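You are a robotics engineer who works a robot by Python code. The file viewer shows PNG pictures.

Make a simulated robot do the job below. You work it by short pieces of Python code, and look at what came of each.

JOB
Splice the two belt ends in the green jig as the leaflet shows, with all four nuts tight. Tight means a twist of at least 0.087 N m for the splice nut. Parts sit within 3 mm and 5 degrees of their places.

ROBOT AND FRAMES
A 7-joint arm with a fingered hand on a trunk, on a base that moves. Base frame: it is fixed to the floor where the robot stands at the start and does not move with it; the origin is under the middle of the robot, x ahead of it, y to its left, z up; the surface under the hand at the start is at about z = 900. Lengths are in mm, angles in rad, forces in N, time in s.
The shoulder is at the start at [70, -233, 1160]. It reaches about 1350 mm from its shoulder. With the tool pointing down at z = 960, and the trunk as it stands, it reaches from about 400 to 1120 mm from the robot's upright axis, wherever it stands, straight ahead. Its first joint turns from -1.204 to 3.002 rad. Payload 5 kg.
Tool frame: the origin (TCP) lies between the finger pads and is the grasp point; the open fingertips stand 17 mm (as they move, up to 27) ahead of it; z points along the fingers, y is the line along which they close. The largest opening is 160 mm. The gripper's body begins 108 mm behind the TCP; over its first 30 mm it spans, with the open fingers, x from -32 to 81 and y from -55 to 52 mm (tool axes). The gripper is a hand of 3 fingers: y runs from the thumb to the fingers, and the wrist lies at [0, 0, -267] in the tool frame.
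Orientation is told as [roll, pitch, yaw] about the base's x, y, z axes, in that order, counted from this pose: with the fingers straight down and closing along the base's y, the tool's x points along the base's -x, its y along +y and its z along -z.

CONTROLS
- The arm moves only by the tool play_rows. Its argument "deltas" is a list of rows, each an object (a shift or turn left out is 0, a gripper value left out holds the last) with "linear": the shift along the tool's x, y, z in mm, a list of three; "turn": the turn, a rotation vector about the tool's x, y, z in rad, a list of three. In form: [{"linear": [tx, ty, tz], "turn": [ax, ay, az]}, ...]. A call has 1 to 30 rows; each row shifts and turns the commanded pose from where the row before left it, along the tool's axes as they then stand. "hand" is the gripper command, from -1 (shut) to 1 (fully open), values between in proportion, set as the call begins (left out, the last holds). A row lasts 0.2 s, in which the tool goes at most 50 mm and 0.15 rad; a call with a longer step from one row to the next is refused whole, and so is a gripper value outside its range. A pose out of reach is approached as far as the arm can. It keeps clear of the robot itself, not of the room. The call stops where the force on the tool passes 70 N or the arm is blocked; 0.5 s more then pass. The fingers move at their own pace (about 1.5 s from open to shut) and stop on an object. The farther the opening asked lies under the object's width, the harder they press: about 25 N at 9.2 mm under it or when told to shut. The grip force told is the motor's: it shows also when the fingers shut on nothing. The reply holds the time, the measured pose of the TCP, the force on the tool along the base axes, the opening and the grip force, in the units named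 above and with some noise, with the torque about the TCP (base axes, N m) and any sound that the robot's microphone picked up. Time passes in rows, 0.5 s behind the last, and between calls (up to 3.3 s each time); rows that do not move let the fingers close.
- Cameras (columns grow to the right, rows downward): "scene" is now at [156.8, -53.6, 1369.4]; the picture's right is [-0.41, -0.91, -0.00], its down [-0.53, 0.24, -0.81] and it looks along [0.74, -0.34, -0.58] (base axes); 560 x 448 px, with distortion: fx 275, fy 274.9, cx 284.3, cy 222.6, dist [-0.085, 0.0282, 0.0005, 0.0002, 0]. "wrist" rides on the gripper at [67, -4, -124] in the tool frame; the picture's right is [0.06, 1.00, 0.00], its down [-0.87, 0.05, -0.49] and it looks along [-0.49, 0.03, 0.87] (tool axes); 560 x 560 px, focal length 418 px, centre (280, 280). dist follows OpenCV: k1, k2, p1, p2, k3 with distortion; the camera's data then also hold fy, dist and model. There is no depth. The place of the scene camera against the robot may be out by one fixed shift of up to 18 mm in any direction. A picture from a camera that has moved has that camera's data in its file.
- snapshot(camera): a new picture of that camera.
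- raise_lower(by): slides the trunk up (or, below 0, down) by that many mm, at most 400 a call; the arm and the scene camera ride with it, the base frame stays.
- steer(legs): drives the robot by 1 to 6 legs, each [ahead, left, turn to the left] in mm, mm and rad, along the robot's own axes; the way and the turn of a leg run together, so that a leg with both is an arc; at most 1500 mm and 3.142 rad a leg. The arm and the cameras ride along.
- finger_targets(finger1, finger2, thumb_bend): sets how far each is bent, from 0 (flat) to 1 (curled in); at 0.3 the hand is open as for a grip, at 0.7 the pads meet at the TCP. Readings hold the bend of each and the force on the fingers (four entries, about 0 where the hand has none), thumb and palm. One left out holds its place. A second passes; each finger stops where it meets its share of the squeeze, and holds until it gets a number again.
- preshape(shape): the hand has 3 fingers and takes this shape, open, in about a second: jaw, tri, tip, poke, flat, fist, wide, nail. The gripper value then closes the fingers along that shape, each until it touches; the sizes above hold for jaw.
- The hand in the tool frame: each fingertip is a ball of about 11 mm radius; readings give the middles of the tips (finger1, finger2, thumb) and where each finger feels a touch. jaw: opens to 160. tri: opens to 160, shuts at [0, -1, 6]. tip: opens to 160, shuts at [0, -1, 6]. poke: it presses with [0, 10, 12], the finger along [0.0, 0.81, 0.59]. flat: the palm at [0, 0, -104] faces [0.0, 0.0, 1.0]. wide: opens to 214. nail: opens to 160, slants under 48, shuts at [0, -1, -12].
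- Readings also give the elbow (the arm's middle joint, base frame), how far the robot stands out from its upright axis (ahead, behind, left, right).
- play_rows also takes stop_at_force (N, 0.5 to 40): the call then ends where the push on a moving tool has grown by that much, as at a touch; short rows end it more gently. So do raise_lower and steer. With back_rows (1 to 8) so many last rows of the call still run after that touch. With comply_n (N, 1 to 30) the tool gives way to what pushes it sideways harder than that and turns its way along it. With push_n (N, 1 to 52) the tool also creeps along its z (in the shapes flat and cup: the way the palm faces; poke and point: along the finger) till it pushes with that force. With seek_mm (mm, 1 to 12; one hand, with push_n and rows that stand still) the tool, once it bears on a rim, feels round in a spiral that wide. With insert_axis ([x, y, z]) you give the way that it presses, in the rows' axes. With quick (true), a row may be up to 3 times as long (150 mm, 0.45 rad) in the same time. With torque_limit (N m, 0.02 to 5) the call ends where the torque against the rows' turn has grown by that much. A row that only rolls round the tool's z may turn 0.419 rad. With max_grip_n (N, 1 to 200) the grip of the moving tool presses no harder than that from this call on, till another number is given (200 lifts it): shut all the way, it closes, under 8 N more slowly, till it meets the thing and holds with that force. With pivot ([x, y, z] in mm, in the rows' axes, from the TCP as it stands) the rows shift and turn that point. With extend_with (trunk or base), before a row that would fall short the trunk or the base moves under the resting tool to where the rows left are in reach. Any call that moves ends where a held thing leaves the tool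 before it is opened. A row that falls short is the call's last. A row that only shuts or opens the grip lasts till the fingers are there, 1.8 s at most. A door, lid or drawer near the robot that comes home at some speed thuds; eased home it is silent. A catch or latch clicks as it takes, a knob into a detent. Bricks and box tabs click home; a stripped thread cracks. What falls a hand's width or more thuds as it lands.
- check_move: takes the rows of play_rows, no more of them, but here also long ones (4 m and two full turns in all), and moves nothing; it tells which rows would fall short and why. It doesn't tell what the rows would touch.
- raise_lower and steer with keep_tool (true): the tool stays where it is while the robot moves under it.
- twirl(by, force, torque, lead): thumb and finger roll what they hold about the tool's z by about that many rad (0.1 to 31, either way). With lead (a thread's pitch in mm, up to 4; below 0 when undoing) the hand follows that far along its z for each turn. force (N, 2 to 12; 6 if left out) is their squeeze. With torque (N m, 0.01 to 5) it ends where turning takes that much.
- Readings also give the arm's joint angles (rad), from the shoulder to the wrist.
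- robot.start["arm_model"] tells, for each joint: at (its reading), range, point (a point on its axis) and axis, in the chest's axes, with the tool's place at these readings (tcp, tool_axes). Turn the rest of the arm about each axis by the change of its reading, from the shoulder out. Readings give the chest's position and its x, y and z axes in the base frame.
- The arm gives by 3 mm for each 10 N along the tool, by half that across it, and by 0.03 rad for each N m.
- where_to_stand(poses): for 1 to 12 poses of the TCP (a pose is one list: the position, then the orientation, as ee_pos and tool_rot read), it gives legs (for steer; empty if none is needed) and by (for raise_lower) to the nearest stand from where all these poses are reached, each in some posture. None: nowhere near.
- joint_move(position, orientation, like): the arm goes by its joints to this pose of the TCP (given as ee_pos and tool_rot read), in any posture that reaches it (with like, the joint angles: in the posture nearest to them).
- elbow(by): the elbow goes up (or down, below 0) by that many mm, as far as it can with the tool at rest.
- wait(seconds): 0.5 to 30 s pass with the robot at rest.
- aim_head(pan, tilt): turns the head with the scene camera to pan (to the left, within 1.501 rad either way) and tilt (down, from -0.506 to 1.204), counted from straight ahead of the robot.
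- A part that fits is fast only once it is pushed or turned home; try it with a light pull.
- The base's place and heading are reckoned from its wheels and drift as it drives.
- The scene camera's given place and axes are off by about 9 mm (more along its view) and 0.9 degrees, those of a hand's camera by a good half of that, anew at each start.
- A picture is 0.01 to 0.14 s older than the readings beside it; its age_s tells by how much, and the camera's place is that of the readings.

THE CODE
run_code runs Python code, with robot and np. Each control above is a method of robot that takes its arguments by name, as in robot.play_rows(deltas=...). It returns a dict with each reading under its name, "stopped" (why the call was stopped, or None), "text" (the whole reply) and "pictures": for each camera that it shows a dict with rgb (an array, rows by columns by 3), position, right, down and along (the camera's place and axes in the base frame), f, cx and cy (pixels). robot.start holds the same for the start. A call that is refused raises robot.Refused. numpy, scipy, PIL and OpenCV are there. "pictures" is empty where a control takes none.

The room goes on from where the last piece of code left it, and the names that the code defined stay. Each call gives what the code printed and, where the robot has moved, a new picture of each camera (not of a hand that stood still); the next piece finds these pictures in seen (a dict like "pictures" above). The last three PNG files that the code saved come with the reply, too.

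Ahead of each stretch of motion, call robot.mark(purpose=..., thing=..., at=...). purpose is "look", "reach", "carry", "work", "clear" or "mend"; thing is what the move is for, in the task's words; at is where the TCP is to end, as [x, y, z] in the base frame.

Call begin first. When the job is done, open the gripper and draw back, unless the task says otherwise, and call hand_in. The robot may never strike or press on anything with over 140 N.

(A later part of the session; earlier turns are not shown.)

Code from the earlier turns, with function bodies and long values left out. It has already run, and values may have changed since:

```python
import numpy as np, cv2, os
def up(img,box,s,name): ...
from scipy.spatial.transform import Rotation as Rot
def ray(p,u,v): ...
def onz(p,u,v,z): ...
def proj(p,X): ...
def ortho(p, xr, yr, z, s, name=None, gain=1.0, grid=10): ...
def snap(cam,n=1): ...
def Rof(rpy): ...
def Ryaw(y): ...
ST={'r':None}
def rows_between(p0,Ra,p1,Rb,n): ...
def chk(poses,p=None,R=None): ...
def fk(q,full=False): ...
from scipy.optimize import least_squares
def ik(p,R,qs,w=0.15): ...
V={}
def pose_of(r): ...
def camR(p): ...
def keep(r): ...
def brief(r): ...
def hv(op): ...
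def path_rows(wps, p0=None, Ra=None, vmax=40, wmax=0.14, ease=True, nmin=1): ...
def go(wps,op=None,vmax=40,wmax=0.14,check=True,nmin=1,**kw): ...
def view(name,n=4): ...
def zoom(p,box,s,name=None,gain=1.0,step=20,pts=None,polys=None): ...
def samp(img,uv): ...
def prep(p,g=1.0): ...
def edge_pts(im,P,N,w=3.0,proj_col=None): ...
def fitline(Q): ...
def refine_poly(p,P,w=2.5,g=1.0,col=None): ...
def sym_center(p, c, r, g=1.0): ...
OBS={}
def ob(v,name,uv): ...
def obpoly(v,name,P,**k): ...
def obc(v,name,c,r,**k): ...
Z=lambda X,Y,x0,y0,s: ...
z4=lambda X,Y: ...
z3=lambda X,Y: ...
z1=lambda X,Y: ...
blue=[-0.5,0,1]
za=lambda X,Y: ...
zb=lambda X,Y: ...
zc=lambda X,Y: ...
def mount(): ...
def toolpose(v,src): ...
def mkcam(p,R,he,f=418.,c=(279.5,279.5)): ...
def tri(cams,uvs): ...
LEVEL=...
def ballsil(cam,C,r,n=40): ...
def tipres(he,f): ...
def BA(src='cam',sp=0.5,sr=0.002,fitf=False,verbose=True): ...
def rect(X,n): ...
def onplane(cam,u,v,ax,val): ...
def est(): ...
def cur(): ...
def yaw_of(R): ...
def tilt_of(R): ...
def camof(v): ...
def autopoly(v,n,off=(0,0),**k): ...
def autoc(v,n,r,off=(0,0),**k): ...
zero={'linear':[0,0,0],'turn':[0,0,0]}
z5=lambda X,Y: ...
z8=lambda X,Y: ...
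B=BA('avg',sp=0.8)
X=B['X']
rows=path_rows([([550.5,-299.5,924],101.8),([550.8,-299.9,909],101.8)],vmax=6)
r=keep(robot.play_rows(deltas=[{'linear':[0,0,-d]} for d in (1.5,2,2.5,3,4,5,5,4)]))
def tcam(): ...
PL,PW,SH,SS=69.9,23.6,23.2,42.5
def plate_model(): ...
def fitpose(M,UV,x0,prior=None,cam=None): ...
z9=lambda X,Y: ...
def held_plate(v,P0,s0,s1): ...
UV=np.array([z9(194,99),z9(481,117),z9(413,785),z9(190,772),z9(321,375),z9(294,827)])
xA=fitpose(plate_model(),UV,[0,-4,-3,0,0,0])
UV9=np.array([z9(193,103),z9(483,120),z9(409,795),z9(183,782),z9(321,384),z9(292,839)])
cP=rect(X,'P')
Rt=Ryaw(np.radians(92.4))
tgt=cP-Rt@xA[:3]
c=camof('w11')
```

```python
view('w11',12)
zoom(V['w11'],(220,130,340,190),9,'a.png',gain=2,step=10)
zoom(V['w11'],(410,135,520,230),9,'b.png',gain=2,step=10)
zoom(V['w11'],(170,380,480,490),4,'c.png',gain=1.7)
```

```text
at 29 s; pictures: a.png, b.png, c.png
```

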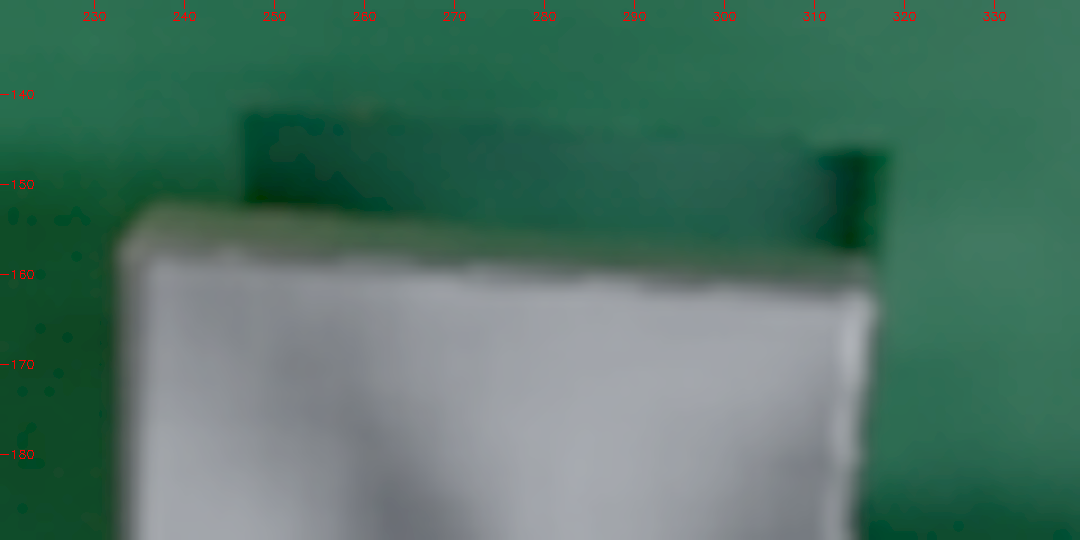

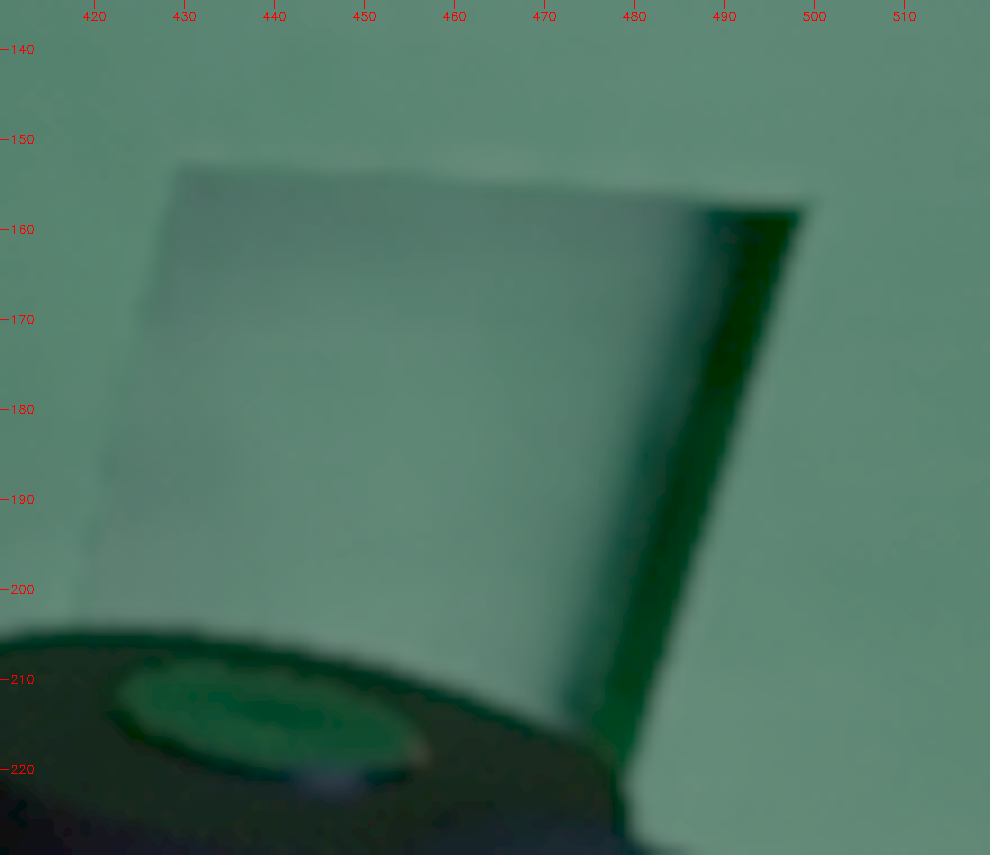

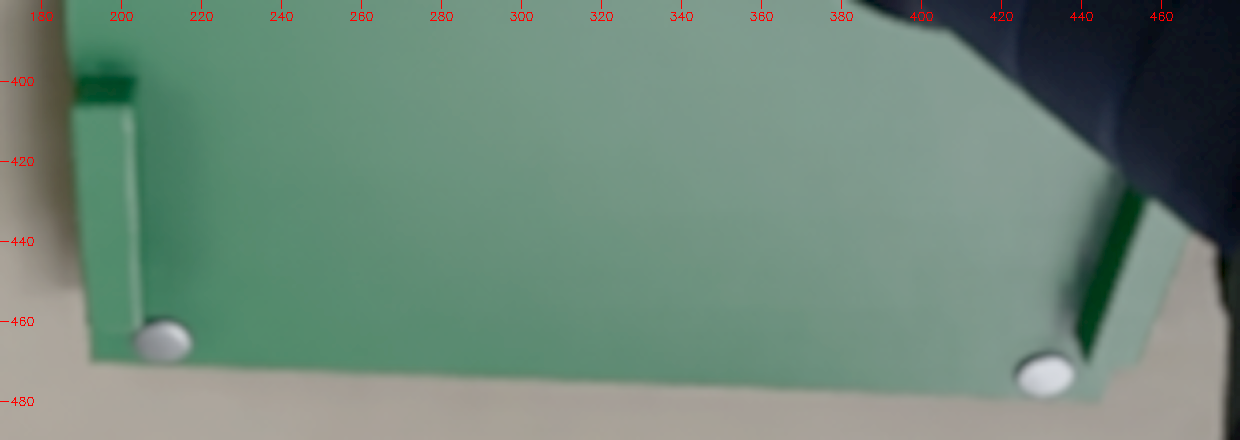

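```python
ob('w11','P0',Z(243,111,220,130,9)); ob('w11','P1',Z(891,149,220,130,9)); ob('w11','Q0',Z(176,163,410,135,9)); ob('w11','Q1',Z(810,203,410,135,9))
ob('w11','j2',Z(1045,374,170,380,4)); ob('w11','j3',Z(163,341,170,380,4)); ob('w11','J3',Z(90,361,170,380,4)); ob('w11','J2',Z(1102,402,170,380,4))
ob('w3','j3',zb(825,811)); ob('w4','J1',zc(1001,215))
LEVEL[3]+=['J1','J2','J3']; LEVEL[6]+=['j2','j3']
B=BA('avg',sp=0.8); X=B['X']; cP=rect(X,'P'); cQ=rect(X,'Q')
for n in ['J0','J1','J2','J3','j0','j1','j2','j3']: print(n,X[n].round(1))
def toolof(v):
    p,R=toolpose(V[v],'avg'); D=B['D'].get(v,np.zeros(6)); return p+D[:3],Rot.from_rotvec(D[3:]).as_matrix()@R
p,R=toolof('w11'); print(p,yaw_of(R),tilt_of(R))
z11=lambda X,Y:Z(X,Y,130,80,3)
UV=np.array([Z(124,251,220,130,9),Z(879,295,220,130,9),z11(502,822),z11(309,809),z11(416,470),z11(394,857)])
xA=fitpose(plate_model(),UV,[0,-4,-3,0,0,0])
Pw=(plate_model()@Rot.from_rotvec(xA[3:]).as_matrix().T+xA[:3])@R.T+p
print(Pw.round(1)); rect({'h%d'%i:Pw[i] for i in range(4)},'h')
```

```text
avg cost 40.7 he [-3.96 -1.73  0.71] [0.0033 0.0004 0.0003] sd [0.63 0.51 0.98] [0.0021 0.0025 0.0027] f 418.0
  w1 rms 0.27 [-0.06  0.32 -0.51] [0.0001 0.0005 0.0003]
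  w11 rms 0.05 [0.03 0.13 0.44] [-0.0003  0.0003  0.0001]
  w3 rms 0.23 [ 0.11  0.42 -0.27] [ 0.0007 -0.0006 -0.    ]
  w4 rms 0.22 [-0.25  0.02  0.95] [-0.0003 -0.0009 -0.0007]
  w5 rms 0.52 [ 0.27 -0.23 -0.81] [-0.      0.0005  0.0002]
  w6 rms 0.41 [ 0.02 -0.65  0.45] [-0.0003 -0.0003  0.    ]
  w8 rms 0.48 [-0.13 -0.01 -0.24] [0.0003 0.0002 0.0001]
P [558.88 -22.15 915.26] L 70.7 W 24.7 yaw 92.34
Q [495.26 -25.06 915.25] L 70.8 W 24.8 yaw 92.45
J0 [ 603.2 -160.4  915.2]
J1 [ 464.  -167.1  915.3]
J2 [450.6 113.3 915.3]
J3 [590.6 119.  915.3]
j0 [ 592.  -153.2  915.9]
j1 [ 472.3 -158.5  915.9]
j2 [460.7 107.4 915.9]
j3 [580.7 113.  915.9]
[556.80953656 -24.30624889 940.64435989] 92.38790226484103 [0.00136052 0.00154838]
pose [-0.62 -4.37 -2.17] [-2.07  0.38 -0.2 ] res [ 0.6 -0.7 -0.6  0.2 -0.2  0.2  0.  -0.  -0.2  0.2  0.5  0. ]
[[574.5 -57.9 942.7]
 [551.  -58.9 943.5]
 [547.8  10.9 943. ]
 [571.4  11.9 942.1]
 [563.  -44.5 966.2]
 [561.1  -2.  965.8]]
h [561.15 -23.5  942.81] L 69.9 W 23.6 yaw 92.59
at 29 s; pictures: none, as the robot has not moved
```

```python
def rel(d,dyaw=0,n=1,op=None,tail=0,quiet=False,**kw):
    p,R=est(); R2=Rot.from_euler('z',np.radians(dyaw)).as_matrix()@R
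    rows=rows_between(p,R,p+np.array(d,float),R2,n)+[zero]*tail
    if op is not None: kw['hand']=hv(op)
    r=keep(robot.play_rows(deltas=rows,**kw))
    if not quiet: brief(r)
    return r
rel([-2.3,1.35,-19],-0.2,n=4)
view('w12',12)
c=camof('w12')
zoom(V['w12'],(215,130,345,200),9,'a.png',gain=2,step=10,pts=proj(c,np.array([X['P0'],X['P1']])))
zoom(V['w12'],(215,300,345,390),9,'b.png',gain=2,step=10,pts=proj(c,np.array([X['P2'],X['P3']])))
zoom(V['w12'],(410,135,550,230),8,'c.png',gain=2,step=10,pts=proj(c,np.array([X['Q0'],X['Q1']])))
```

```text
{'time': 29.9, 'stopped': None, 'ee_pos': [552.3, -22.4, 921.3], 'tool_rot': [0.001, -0.001, 1.614], 'force': [-0.3, 0.4, -0.4], 'ft_torque': [0.0, 0.02, 0.0], 'opening': 10.5, 'gripper_force': 23.8}
at 30 s; pictures: scene, wrist, a.png, b.png, c.png
```

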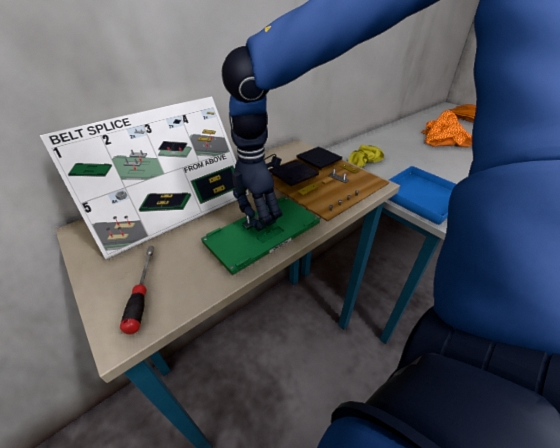

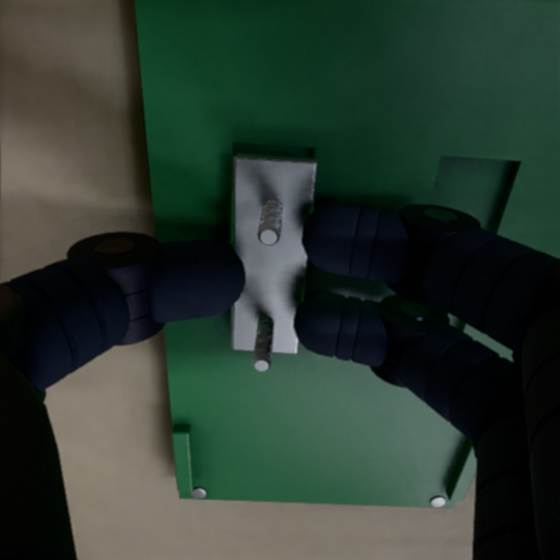

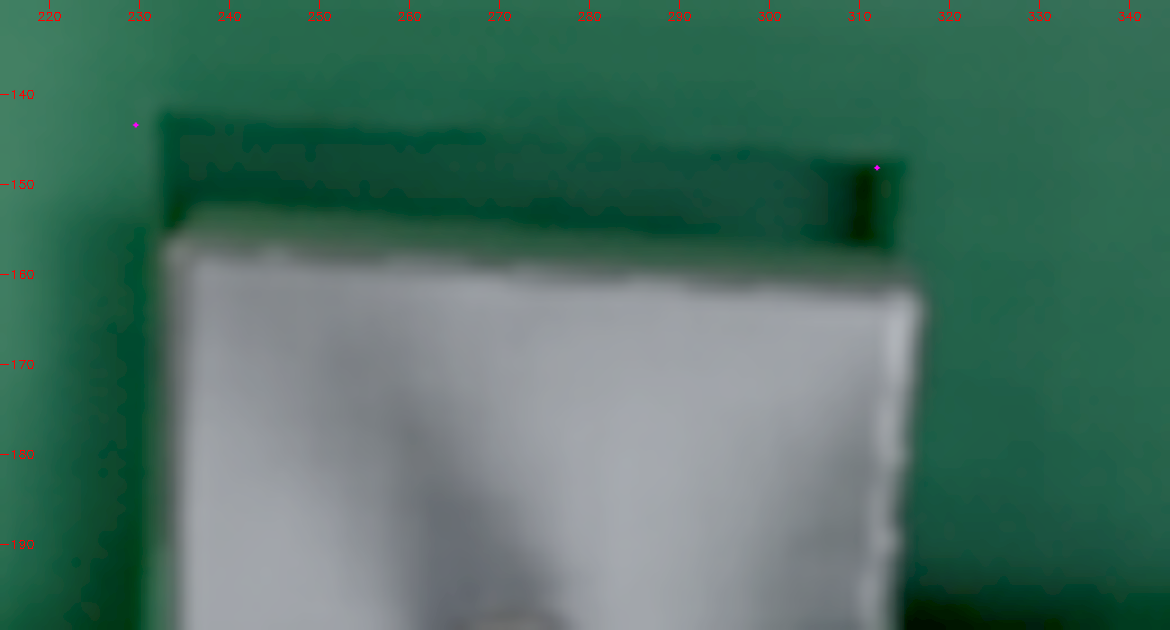

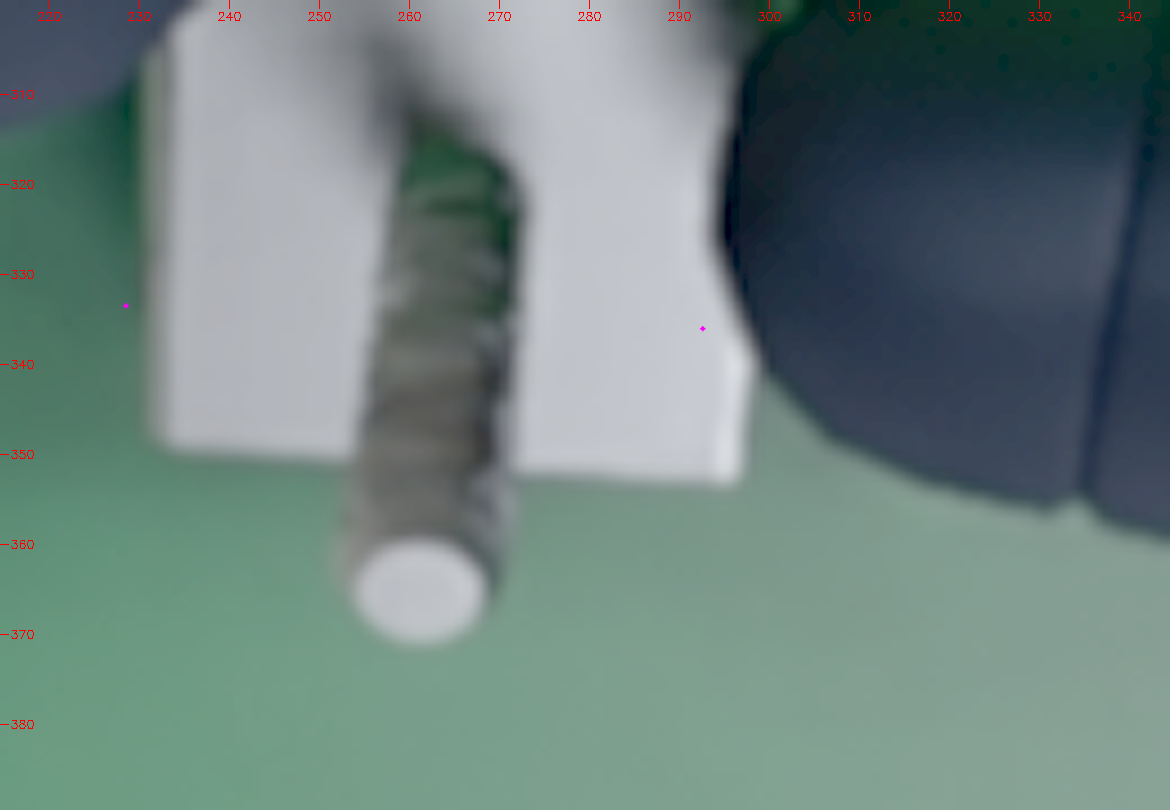

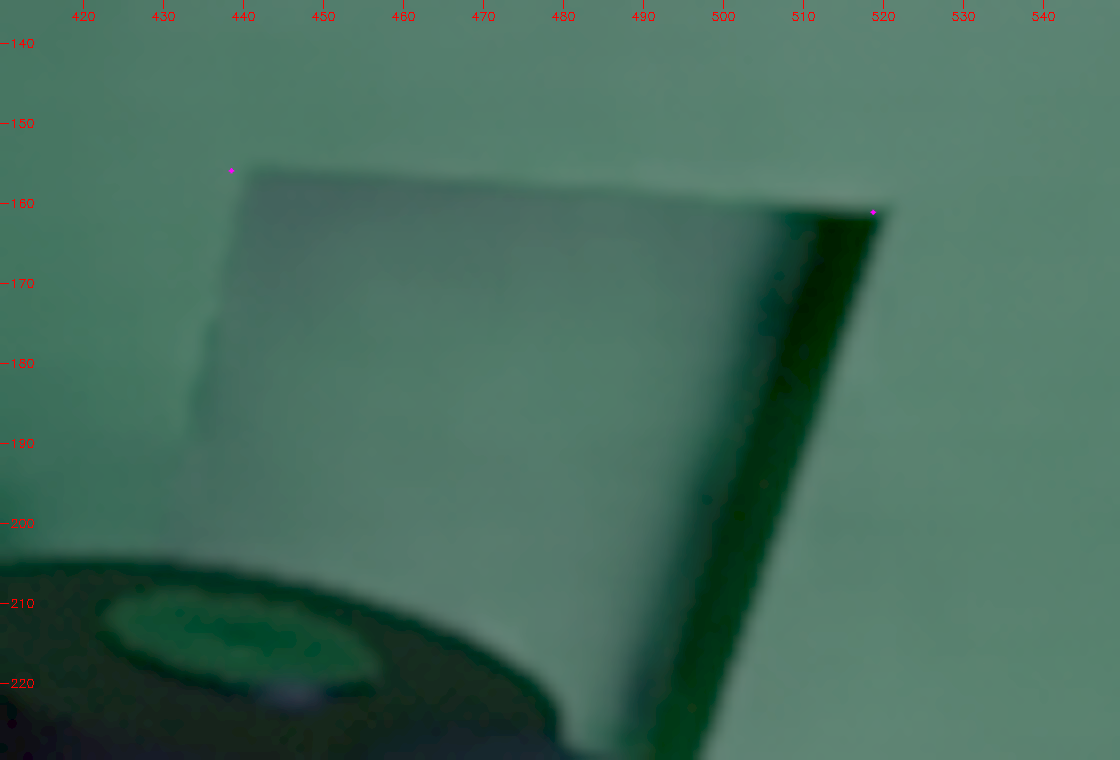

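```python
def locate(v,verbose=True):
    ns=[n for (w,n) in OBS if w==v and n in B['X']]; P=np.array([B['X'][n] for n in ns]); U=np.array([OBS[v,n] for n in ns])
    p,R=toolpose(V[v],'avg')
    def f(d):
        c=mkcam(p+d[:3],Rot.from_rotvec(d[3:]).as_matrix()@R,B['he'],B['f'])
        return np.r_[(proj(c,P)-U).ravel()/0.45,d[:3]/0.9,d[3:]/0.002]
    s=least_squares(f,np.zeros(6),x_scale=[1,1,1,.002,.002,.002],loss='soft_l1',f_scale=3); d=s.x
    B['D'][v]=d; p,R=toolof(v); B['cams'][v]=mkcam(p,R,B['he'],B['f'])
    if verbose: print('locate',v,d[:3].round(2),d[3:].round(4),'res',dict(zip(ns,(f(d)[:U.size].reshape(-1,2)*0.45).round(1).tolist())),'\n tool',p.round(2),round(yaw_of(R),2),tilt_of(R).round(4))
    return p,R
ob('w12','P0',Z(160,110,215,130,9)); ob('w12','P1',Z(908,157,215,130,9)); ob('w12','Q0',Z(246,165,410,135,8)); ob('w12','Q1',Z(891,207,410,135,8))
autoc('w12','j2',8,(2,0)); autoc('w12','j3',8,(2,0))
p,R=locate('w12')
def held_world(M,x,p,R): return (M@Rot.from_rotvec(x[3:]).as_matrix().T+x[:3])@R.T+p
Pw=held_world(plate_model(),xA,p,R); h=rect({'h%d'%i:Pw[i] for i in range(4)},'h'); print(cP-h)
```

```text
w12 j2 [438.5 502. ] [0.6 0.3]
w12 j3 [201.2 492. ] [ 2.5 -1.1]
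locate w12 [0.95 0.2  0.63] [-0.0018 -0.0031 -0.0019] res {'P0': [3.8, 0.3], 'P1': [2.3, -0.5], 'Q0': [3.1, -1.3], 'Q1': [2.6, -1.6], 'j2': [2.4, -1.2], 'j3': [0.8, -0.7]} 
 tool [553.73 -21.31 922.46] 92.35 [-0.0012  0.001 ]
h [558.07 -20.51 924.63] L 69.9 W 23.6 yaw 92.55
[ 0.80880052 -1.64018431 -9.37370289]
at 30 s; pictures: none, as the robot has not moved
```

```python
rel([0.8,-1.6,-3.5],-0.15,n=2)
view('w13',12)
c=camof('w13')
zoom(V['w13'],(215,130,345,200),9,'a.png',gain=2,step=10,pts=proj(c,np.array([X['P0'],X['P1']])))
zoom(V['w13'],(410,135,550,230),8,'c.png',gain=2,step=10,pts=proj(c,np.array([X['Q0'],X['Q1']])))
```

```text
{'time': 30.6, 'stopped': None, 'ee_pos': [553.8, -23.7, 917.8], 'tool_rot': [-0.004, 0.005, 1.606], 'force': [0.4, 0.0, -0.5], 'ft_torque': [0.02, -0.01, 0.0], 'opening': 10.5, 'gripper_force': 23.8}
at 31 s; pictures: scene, wrist, a.png, c.png
```

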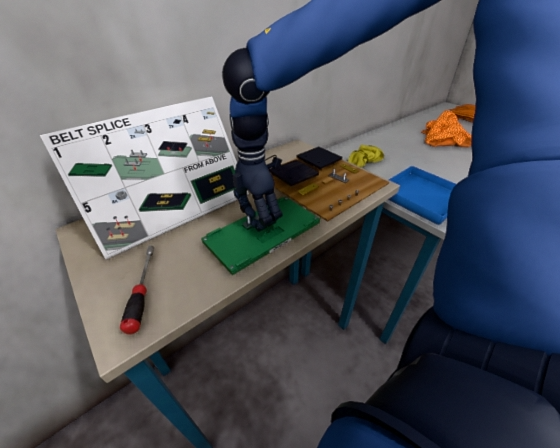

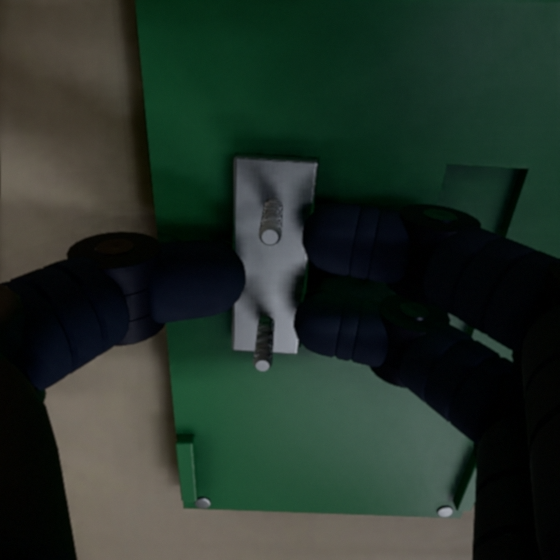

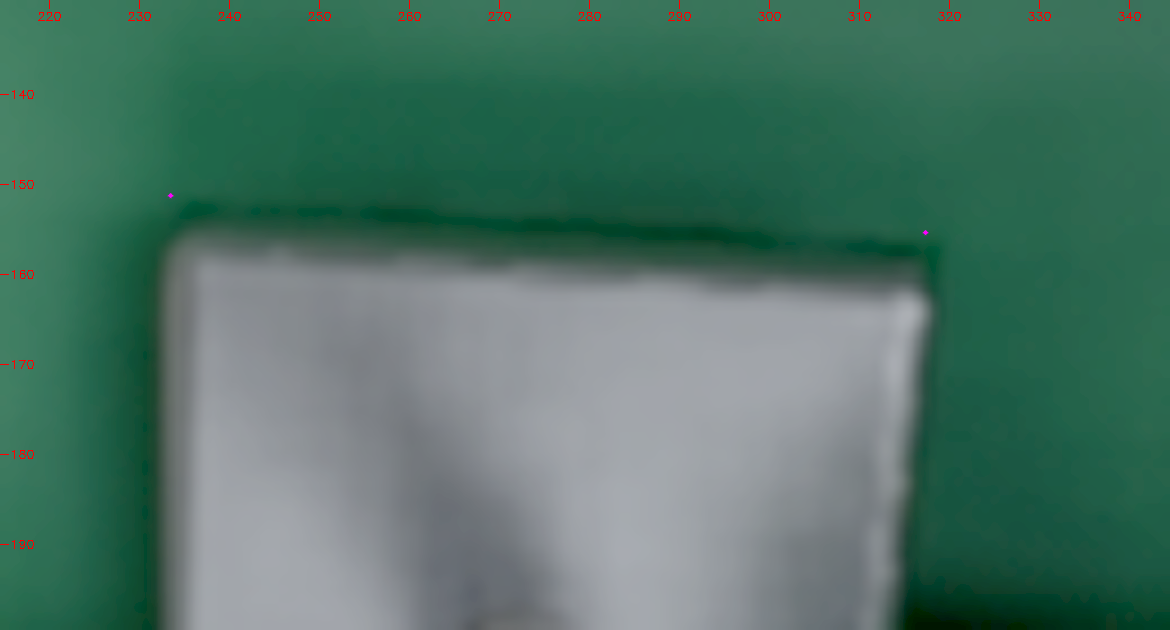

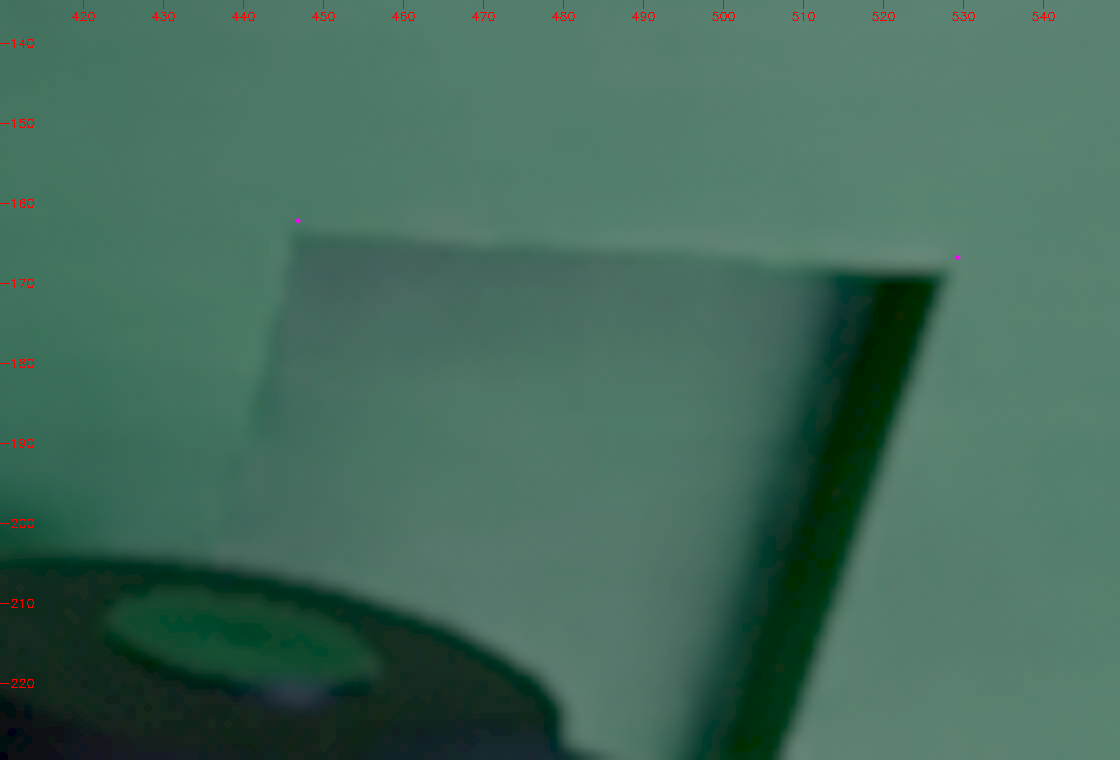

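```python
ob('w13','Q0',Z(293,231,410,135,8)); ob('w13','Q1',Z(948,272,410,135,8)); ob('w13','P1',Z(940,246,215,130,9))
autoc('w13','j2',8,(0,1)); autoc('w13','j3',8,(0,1))
def locate(v,verbose=True):
    ns=[n for (w,n) in OBS if w==v and n in B['X']]; P=np.array([B['X'][n] for n in ns]); U=np.array([OBS[v,n] for n in ns])
    p0,R0_=toolpose(V[v],'avg')
    def f(d):
        c=mkcam(p0+d[:3],Rot.from_rotvec(d[3:]).as_matrix()@R0_,B['he'],B['f'])
        return np.r_[(proj(c,P)-U).ravel()/0.45,d[:3]/0.9,d[3:]/0.002]
    s=least_squares(f,np.zeros(6),x_scale=[1,1,1,.002,.002,.002],loss='soft_l1',f_scale=3); d=s.x
    B['D'][v]=d; p,R=toolof(v); B['cams'][v]=mkcam(p,R,B['he'],B['f'])
    if verbose: print('locate',v,d[:3].round(2),d[3:].round(4),'res',dict(zip(ns,(f(d)[:U.size].reshape(-1,2)*0.45).round(1).tolist())),'\n tool',p.round(2),round(yaw_of(R),2),tilt_of(R).round(4))
    return p,R
p,R=locate('w13')
zw=lambda X,Y:Z(X,Y,215,130,9)
UV=np.array([zw(170,249),zw(933,296),(297.5,353.5),(232.7,349.3),sym_center(V['w13'],(270,236),7),sym_center(V['w13'],(262.5,365.5),6.5)])
xA=fitpose(plate_model(),UV,xA)
Pw=held_world(plate_model(),xA,p,R); h=rect({'h%d'%i:Pw[i] for i in range(4)},'h'); print(cP-h)
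```

```text
w13 j2 [445.5 512.1] [ 0.4 -1. ]
w13 j3 [203.3 506.6] [1.7 2.1]
locate w13 [ 0.48 -0.68  0.39] [-0.0043  0.0041 -0.0012] res {'Q0': [0.5, 0.3], 'Q1': [0.3, -0.4], 'P1': [-0.7, 0.5], 'j2': [0.3, 0.3], 'j3': [-0.5, -1.5]} 
 tool [555.12 -23.42 918.59] 91.85 [0.0001 0.0089]
pose [-0.5  -4.23 -2.39] [-1.67  0.65 -0.15] res [ 0.9 -0.6 -0.9 -0.  -0.4  0.1  0.3 -0.  -0.2  0.2  0.3  0.2]
h [559.33 -22.75 920.98] L 69.9 W 23.6 yaw 92.01
[-0.45412501  0.60736943 -5.717607  ]
at 31 s; pictures: none, as the robot has not moved
```

```python
rel([-0.3,0.35,-1],0.15,n=1,quiet=True)
r=keep(robot.play_rows(deltas=[{'linear':[0,0,1.0]}]*6,stop_at_force=3)); print(r['text'])
view('w14',8)
zoom(V['w14'],(190,130,370,390),4,'a.png',gain=2,step=10)
```

```text
time: 32.7
ee_pos: [553.8, -23.8, 915.1]
tool_rot: [-0.004, 0.005, 1.607]
force: [1.8, 0.6, -1.1]
ft_torque: [-0.03, 0.05, 0.08]
opening: 10.4
gripper_force: 24.3
shape: nail
bend: [0.73, 0.73, 0.55]
finger forces: [10.4, 11.3, 0.1, 0.2, 23.7, 0.0]
fingertips: [[14.5, 13.9, -11.0], [-15.3, 14.6, -10.9], [0.2, -24.3, -12.4]]
touch: [[14.6, 6.6, -3.1], [-16.2, 8.1, -0.6], [0.3, -16.2, -1.6]]
joint angles: [-0.585, 2.361, 0.473, 2.197, -0.976, 0.344, -0.454]
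elbow: [269.0, -275.3, 1483.8]
joints allow a turn about the tool's z of: [3.491, -2.443]
trunk travel left (down, up): [-551.0, 389.0]
robot x, y, heading: [-61.3, 343.5, -0.001]
stands out: [700.0, 280.0, 280.0, 722.0]
chest position: [-54.7, 335.6, 1161.5]
chest axes: [[1.0, 0.0017, -0.0036], [-0.0017, 1.0, 0.0047], [0.0036, -0.0047, 1.0]]
head pan, tilt: [-0.681, 0.682]
stopped in row 5: the force on the tool changed by as much as was asked; the commanded pose now lies on the row's line, as far along as the tool got
at 33 s; pictures: scene, wrist, a.png
```

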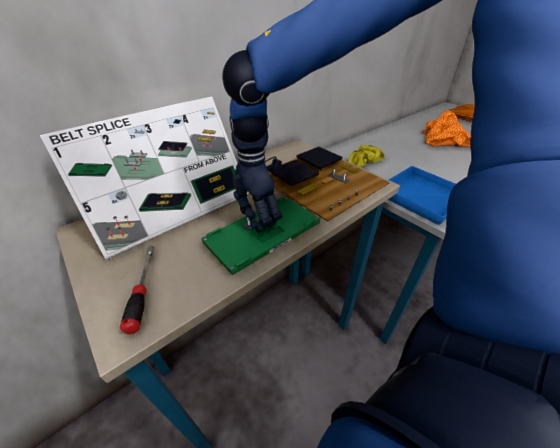

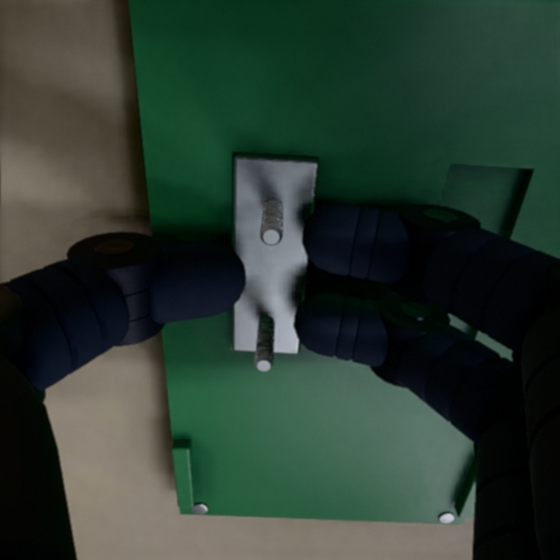

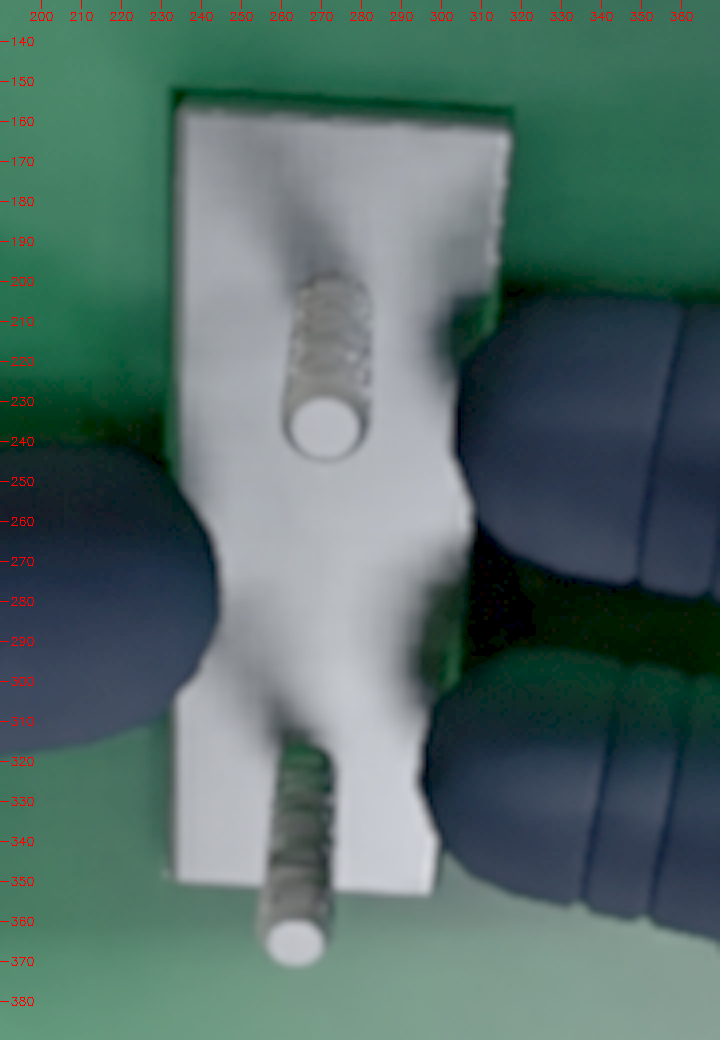

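```python
robot.mark(purpose='clear',thing='first stud plate',at=[554,-24,945])
r=keep(robot.play_rows(deltas=[zero,zero,{'linear':[0,0,-4]},{'linear':[0,0,-10]},{'linear':[0,0,-12]},{'linear':[0,0,-6]}],hand=hv(34))); print(r['text'])
view('w15',8)
zoom(V['w15'],(190,110,370,370),4,'a.png',gain=2,step=10)
```

```text
time: 35.6
ee_pos: [553.5, -23.3, 947.0]
tool_rot: [-0.004, 0.005, 1.606]
force: [-0.1, 0.2, 0.3]
ft_torque: [0.0, 0.01, -0.02]
opening: 34.7
gripper_force: 0.1
shape: nail
bend: [0.66, 0.66, 0.52]
finger forces: [0.0, 0.0, 0.0, 0.1, 0.0, 0.1]
fingertips: [[15.6, 27.9, -12.1], [-14.9, 28.2, -12.3], [0.0, -29.9, -13.1]]
joint angles: [-0.531, 2.367, 0.478, 2.192, -1.0, 0.401, -0.461]
elbow: [252.0, -273.4, 1498.1]
joints allow a turn about the tool's z of: [3.491, -2.443]
trunk travel left (down, up): [-551.0, 389.0]
robot x, y, heading: [-61.3, 343.5, -0.001]
stands out: [702.0, 280.0, 280.0, 720.0]
chest position: [-55.0, 335.7, 1161.6]
chest axes: [[1.0, 0.0017, -0.0033], [-0.0017, 1.0, 0.0046], [0.0033, -0.0046, 1.0]]
head pan, tilt: [-0.681, 0.682]
at 36 s; pictures: scene, wrist, a.png
```

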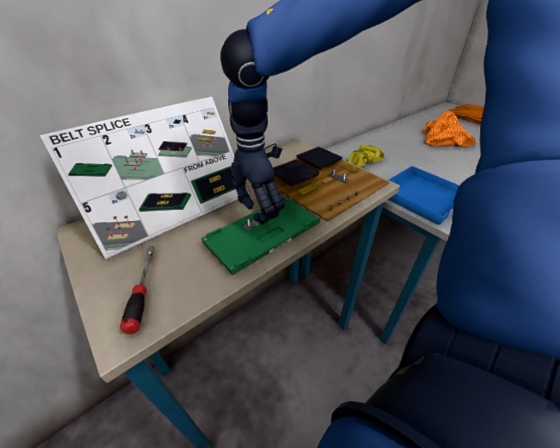

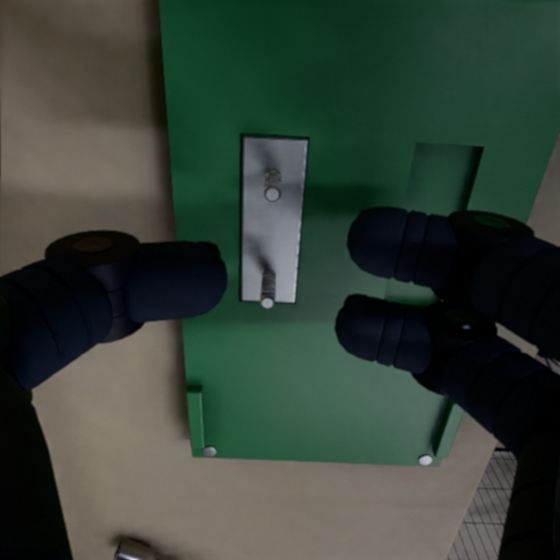

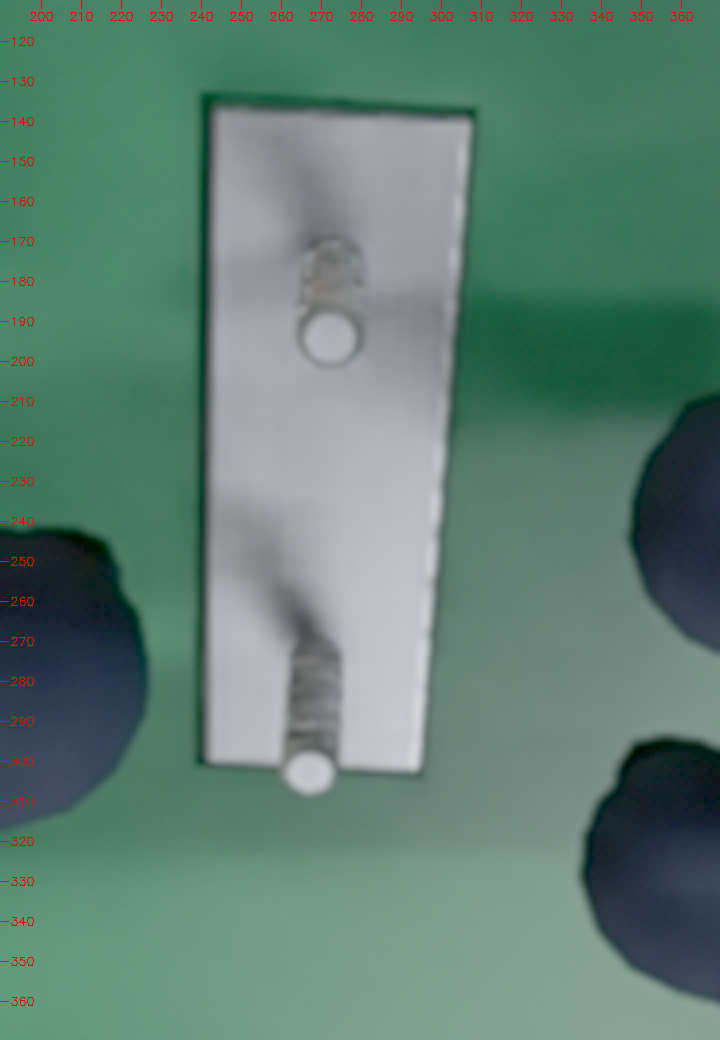

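```python
zq=lambda X,Y:Z(X,Y,190,110,4)
obpoly('w15','P',[zq(201,93),zq(478,107),zq(425,777),zq(197,766)],w=1.0,col=[-1,-1,-1])
for n,q in zip(range(4),[zq(201,93),zq(478,107),zq(425,777),zq(197,766)]): ob('w15','P%d'%n,q)
OBS.pop(('w15','P2'))
obc('w15','tP0',zq(330,338),6); obc('w15','tP1',zq(309,773),5)
autoc('w15','j2',7); autoc('w15','j3',7)
OBS.pop(('w13','j3'))
c=camof('w15'); zoom(V['w15'],(380,125,500,320),6,'a.png',gain=2,step=10,pts=proj(c,np.array([X['Q%d'%i] for i in range(4)])))
# plate B
c1=B['cams']['w1']; c3=B['cams']['w3']; c4=B['cams']['w4']; zA=X['A0'][2]
Pb=refine_poly(V['w1'],[z1(175,912),z1(15,498),z1(152,480),z1(305,903)],col=blue)
print([onz(c1,*q,zA).round(1) for q in Pb])
print(onz(c3,*z3(37,215),zA),onz(c3,*z3(147,303),zA),onz(c4,310.5,27.5,zA),onz(c4,111,20,zA))
print([X['K%d'%i].round(1) for i in range(4)])
```

```text
w15 P [-0.3 -1.   1.   0.1  0.9  1.  -0.8  0.9]
w15 tP0 [271.9 194.5] [-0.2  0.4]
w15 tP1 [267.  302.8] [ 0.2 -0. ]
w15 j2 [425.6 460.2] [ 1.  -0.4]
w15 j3 [211. 451.] [ 2.4 -1.3]
[array([ 625.7, -381.1,  909.5]), array([ 556.8, -393.1,  909.5]), array([ 552.3, -369.4,  909.5]), array([ 621.5, -356.8,  909.5])]
[ 624.88206426 -381.18567133  909.48709635] [ 621.11326238 -357.56042621  909.48709635] [ 552.367577   -370.92095983  909.48709635] [ 621.30746518 -358.19733034  909.48709635]
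[array([ 604.8, -350.1,  912. ]), array([ 589.2, -351. ,  912. ]), array([ 587.1, -310.8,  912. ]), array([ 603. , -310.2,  912. ])]
at 36 s; pictures: a.png
```

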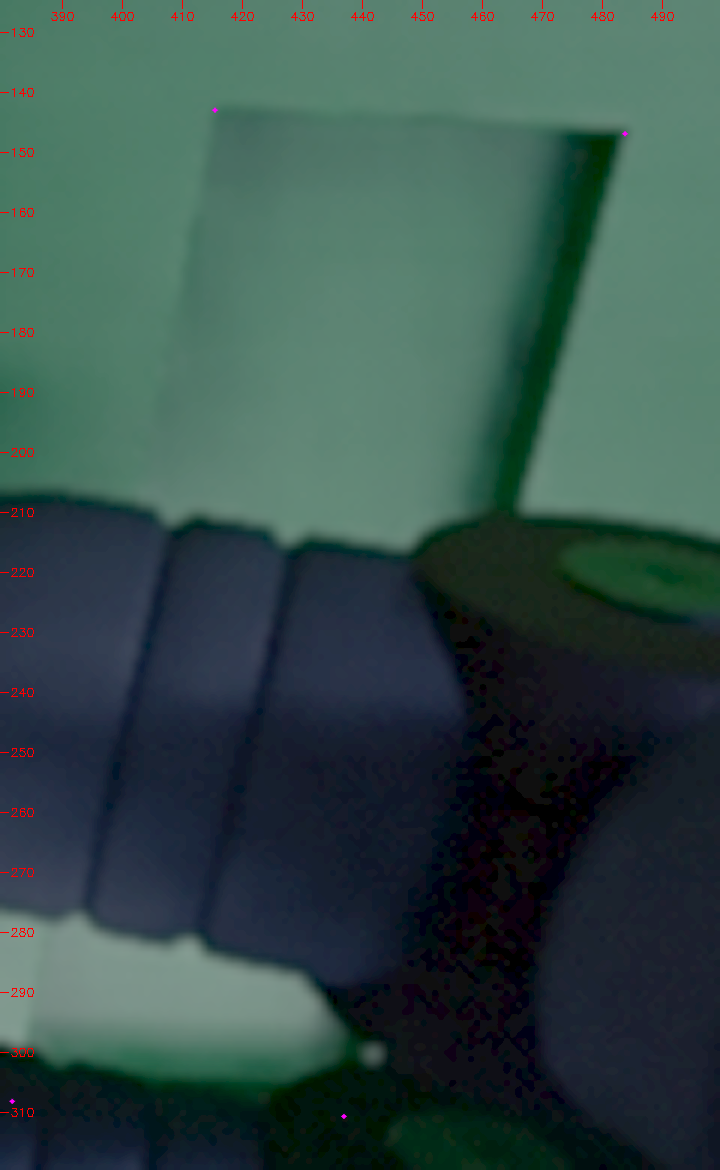

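```python
ob('w15','Q0',Z(214,106,380,125,6)); ob('w15','Q1',Z(623,131,380,125,6)); OBS.pop(('w15','j3'))
LEVEL.append(['tP0','tP1'])
robot.mark(purpose='reach',thing='second stud plate',at=[581,-378,905])
go([([560,-80,975],108),([580,-340,975],180),([581.2,-378.5,945],190.3)],op=32)
view('w16',8)
c=camof('w16')
ortho(dict(V['w16'],**c),(520,660),(-480,-290),909.5,6,'a.png',grid=10,gain=1.4)
```

```text
{'time': 38.9, 'stopped': None, 'ee_pos': [583.8, -378.1, 942.5], 'tool_rot': [-0.004, -0.001, -2.957], 'force': [1.1, 0.5, 0.1], 'ft_torque': [0.01, -0.02, -0.04], 'opening': 31.6, 'gripper_force': 0.1}
at 39 s; pictures: scene, wrist, a.png
```

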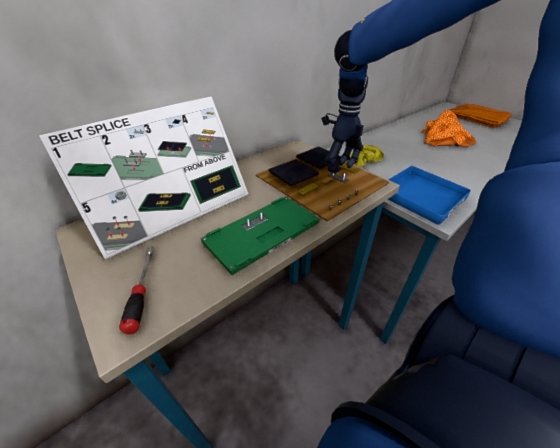

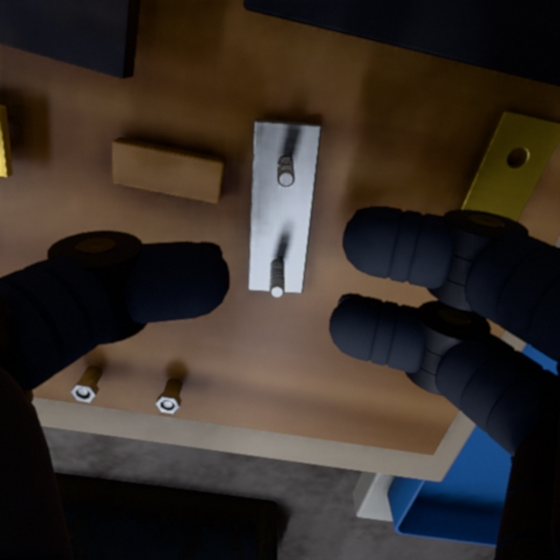

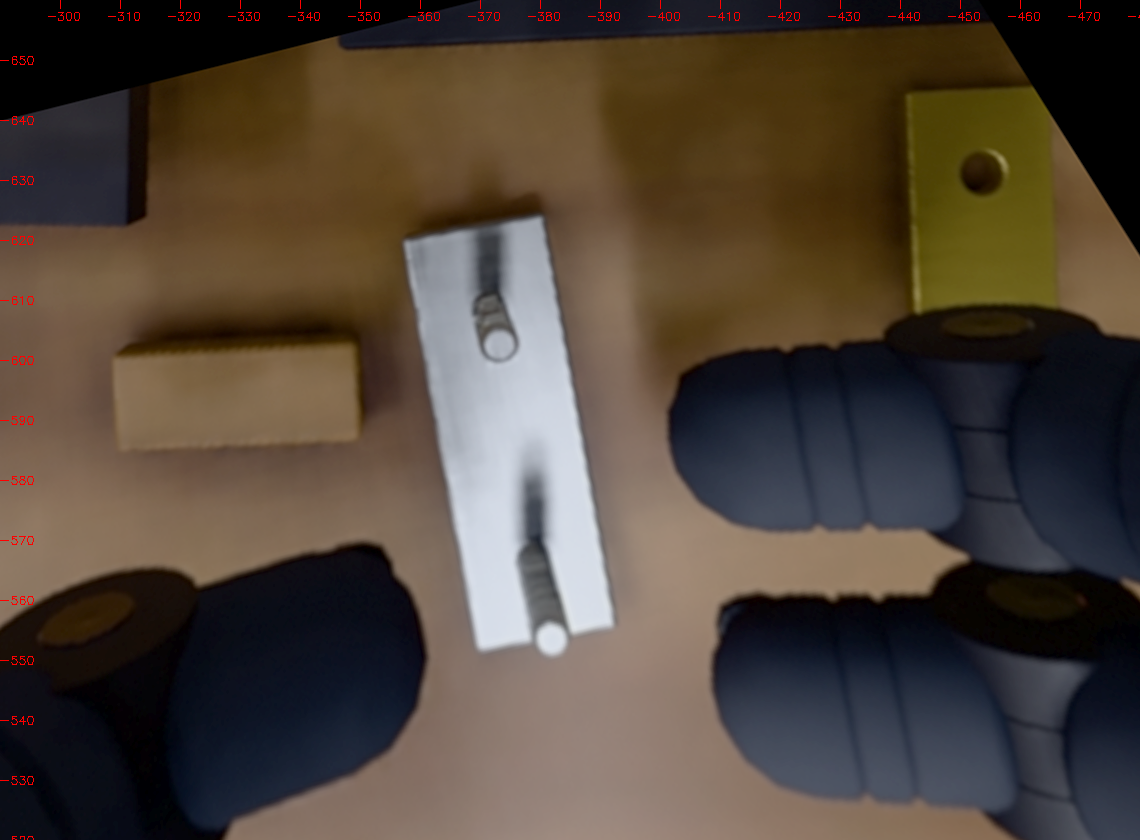

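```python
obpoly('w16','B',[(254.5,121.5),(321,125.5),(302,293.5),(248.5,291)],col=blue)
# B0: far x,left y ; B1: far x,right y ; B2: near x,right y ; B3: near x,left y
for i,q in zip((1,2,3,0),Pb): ob('w1','B%d'%i,q)
ob('w3','B1',z3(37,215)); ob('w3','B0',z3(147,303))
LEVEL[0]+=['B0','B1','B2','B3']
autopoly('w16','K',(-1,1),col=[1,1,.5],w=2)
obc('w16','n3',(84.5,393),6); obc('w16','n4',(167.5,404),6)
B=BA('avg',sp=0.8,sr=0.0025); X=B['X']; cP=rect(X,'P'); cQ=rect(X,'Q'); cB=rect(X,'B'); rect(X,'K')
p,R=toolof('w16'); print(p,yaw_of(R),tilt_of(R)); print(R.T@(cB-p),[ (R.T@(X['K%d'%i]-p)).round(1) for i in range(4)])
```

```text
w16 B [-0.7 -0.6 -1.   0.5 -0.9 -0.9 -0.3 -1.4]
w16 K [-2.3  1.6 -1.8  1.7 -0.6  1.9 -1.4  1.7]
w16 n3 [ 85.8 395.8] [1.3 2.8]
w16 n4 [169.3 402.2] [ 1.8 -1.8]
avg cost 82.1 he [-3.89 -1.5   0.65] [0.0034 0.     0.0001] sd [0.48 0.43 0.87] [0.0018 0.002  0.002 ] f 418.0
  w1 rms 0.32 [-0.18  0.23 -0.59] [-0.0001  0.0014  0.0006]
  w11 rms 0.28 [-0.34  0.2  -0.03] [0.001  0.0021 0.0011]
  w12 rms 0.37 [0.56 0.27 0.23] [-0.0006 -0.0021 -0.0013]
  w13 rms 0.13 [ 0.12 -0.56  0.56] [-0.0006  0.0004  0.0003]
  w15 rms 0.08 [-0.06  0.12  0.29] [-0.0005  0.0003 -0.001 ]
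  w16 rms 1.1 [ 0.7  -0.44  0.33] [-0.0007  0.0007 -0.0038]
  w3 rms 0.28 [-0.09  0.35 -0.34] [ 0.0006 -0.0005  0.0013]
  w4 rms 0.22 [-0.43  0.21  0.7 ] [-0.0002 -0.0012  0.0001]
  w5 rms 0.5 [ 0.11 -0.03 -1.04] [0.0003 0.0002 0.001 ]
  w6 rms 0.44 [-0.14 -0.52  0.34] [-0.0006 -0.0005  0.0007]
  w8 rms 0.55 [-0.24  0.17 -0.46] [0.0006 0.0003 0.0011]
P [558.27 -22.24 915.16] L 70.8 W 24.7 yaw 92.41
Q [494.82 -25.11 915.13] L 70.8 W 24.9 yaw 92.53
B [ 588.49 -375.44  909.51] L 69.7 W 23.6 yaw -169.97
K [ 595.69 -330.47  912.18] L 40.0 W 15.8 yaw 92.67
[ 584.73919491 -377.20315082  943.26014799] -169.71879941622007 [-0.00339313 -0.001877  ]
[ 4.06416668 -0.94891506 33.7507809 ] [array([ 24.3, -23.1,  31.1]), array([  8.8, -25. ,  31.1]), array([ 13.9, -64.8,  31.3]), array([ 29.7, -62.7,  31.3])]
at 39 s; pictures: none, as the robot has not moved
```

```python
for k in [('w16','n3'),('w16','n4'),('w5','n1'),('w6','n1'),('w8','n1')]: OBS.pop(k,None)
d=R@np.array([-4.3,0.4,0]); d[2]=909.5-p[2]
rel(d,-0.25,n=4)
view('w17',4); zoom(V['w17'],(100,100,460,420),3,'a.png',gain=1.5)
r=keep(robot.play_rows(deltas=[zero]*4,push_n=4)); brief(r); print(r.get('touch'),r['finger forces'])
```

```text
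{'time': 40.2, 'stopped': None, 'ee_pos': [579.0, -379.5, 910.5], 'tool_rot': [-0.002, -0.001, -2.959], 'force': [-1.1, -0.3, -0.1], 'ft_torque': [-0.04, -0.01, 0.02], 'opening': 31.6, 'gripper_force': 0.1}
{'time': 41.3, 'stopped': None, 'ee_pos': [579.1, -379.0, 904.8], 'tool_rot': [-0.002, 0.001, -2.959], 'force': [0.2, 0.1, 1.3], 'ft_torque': [-0.01, -0.05, 0.03], 'opening': 31.6, 'gripper_force': 0.0}
[[13.9, 20.4, -1.5], [-16.7, 20.8, -0.9], None] [1.5, 0.4, 0.0, 0.0, 0.1, 0.1]
at 41 s; pictures: scene, wrist, a.png
```

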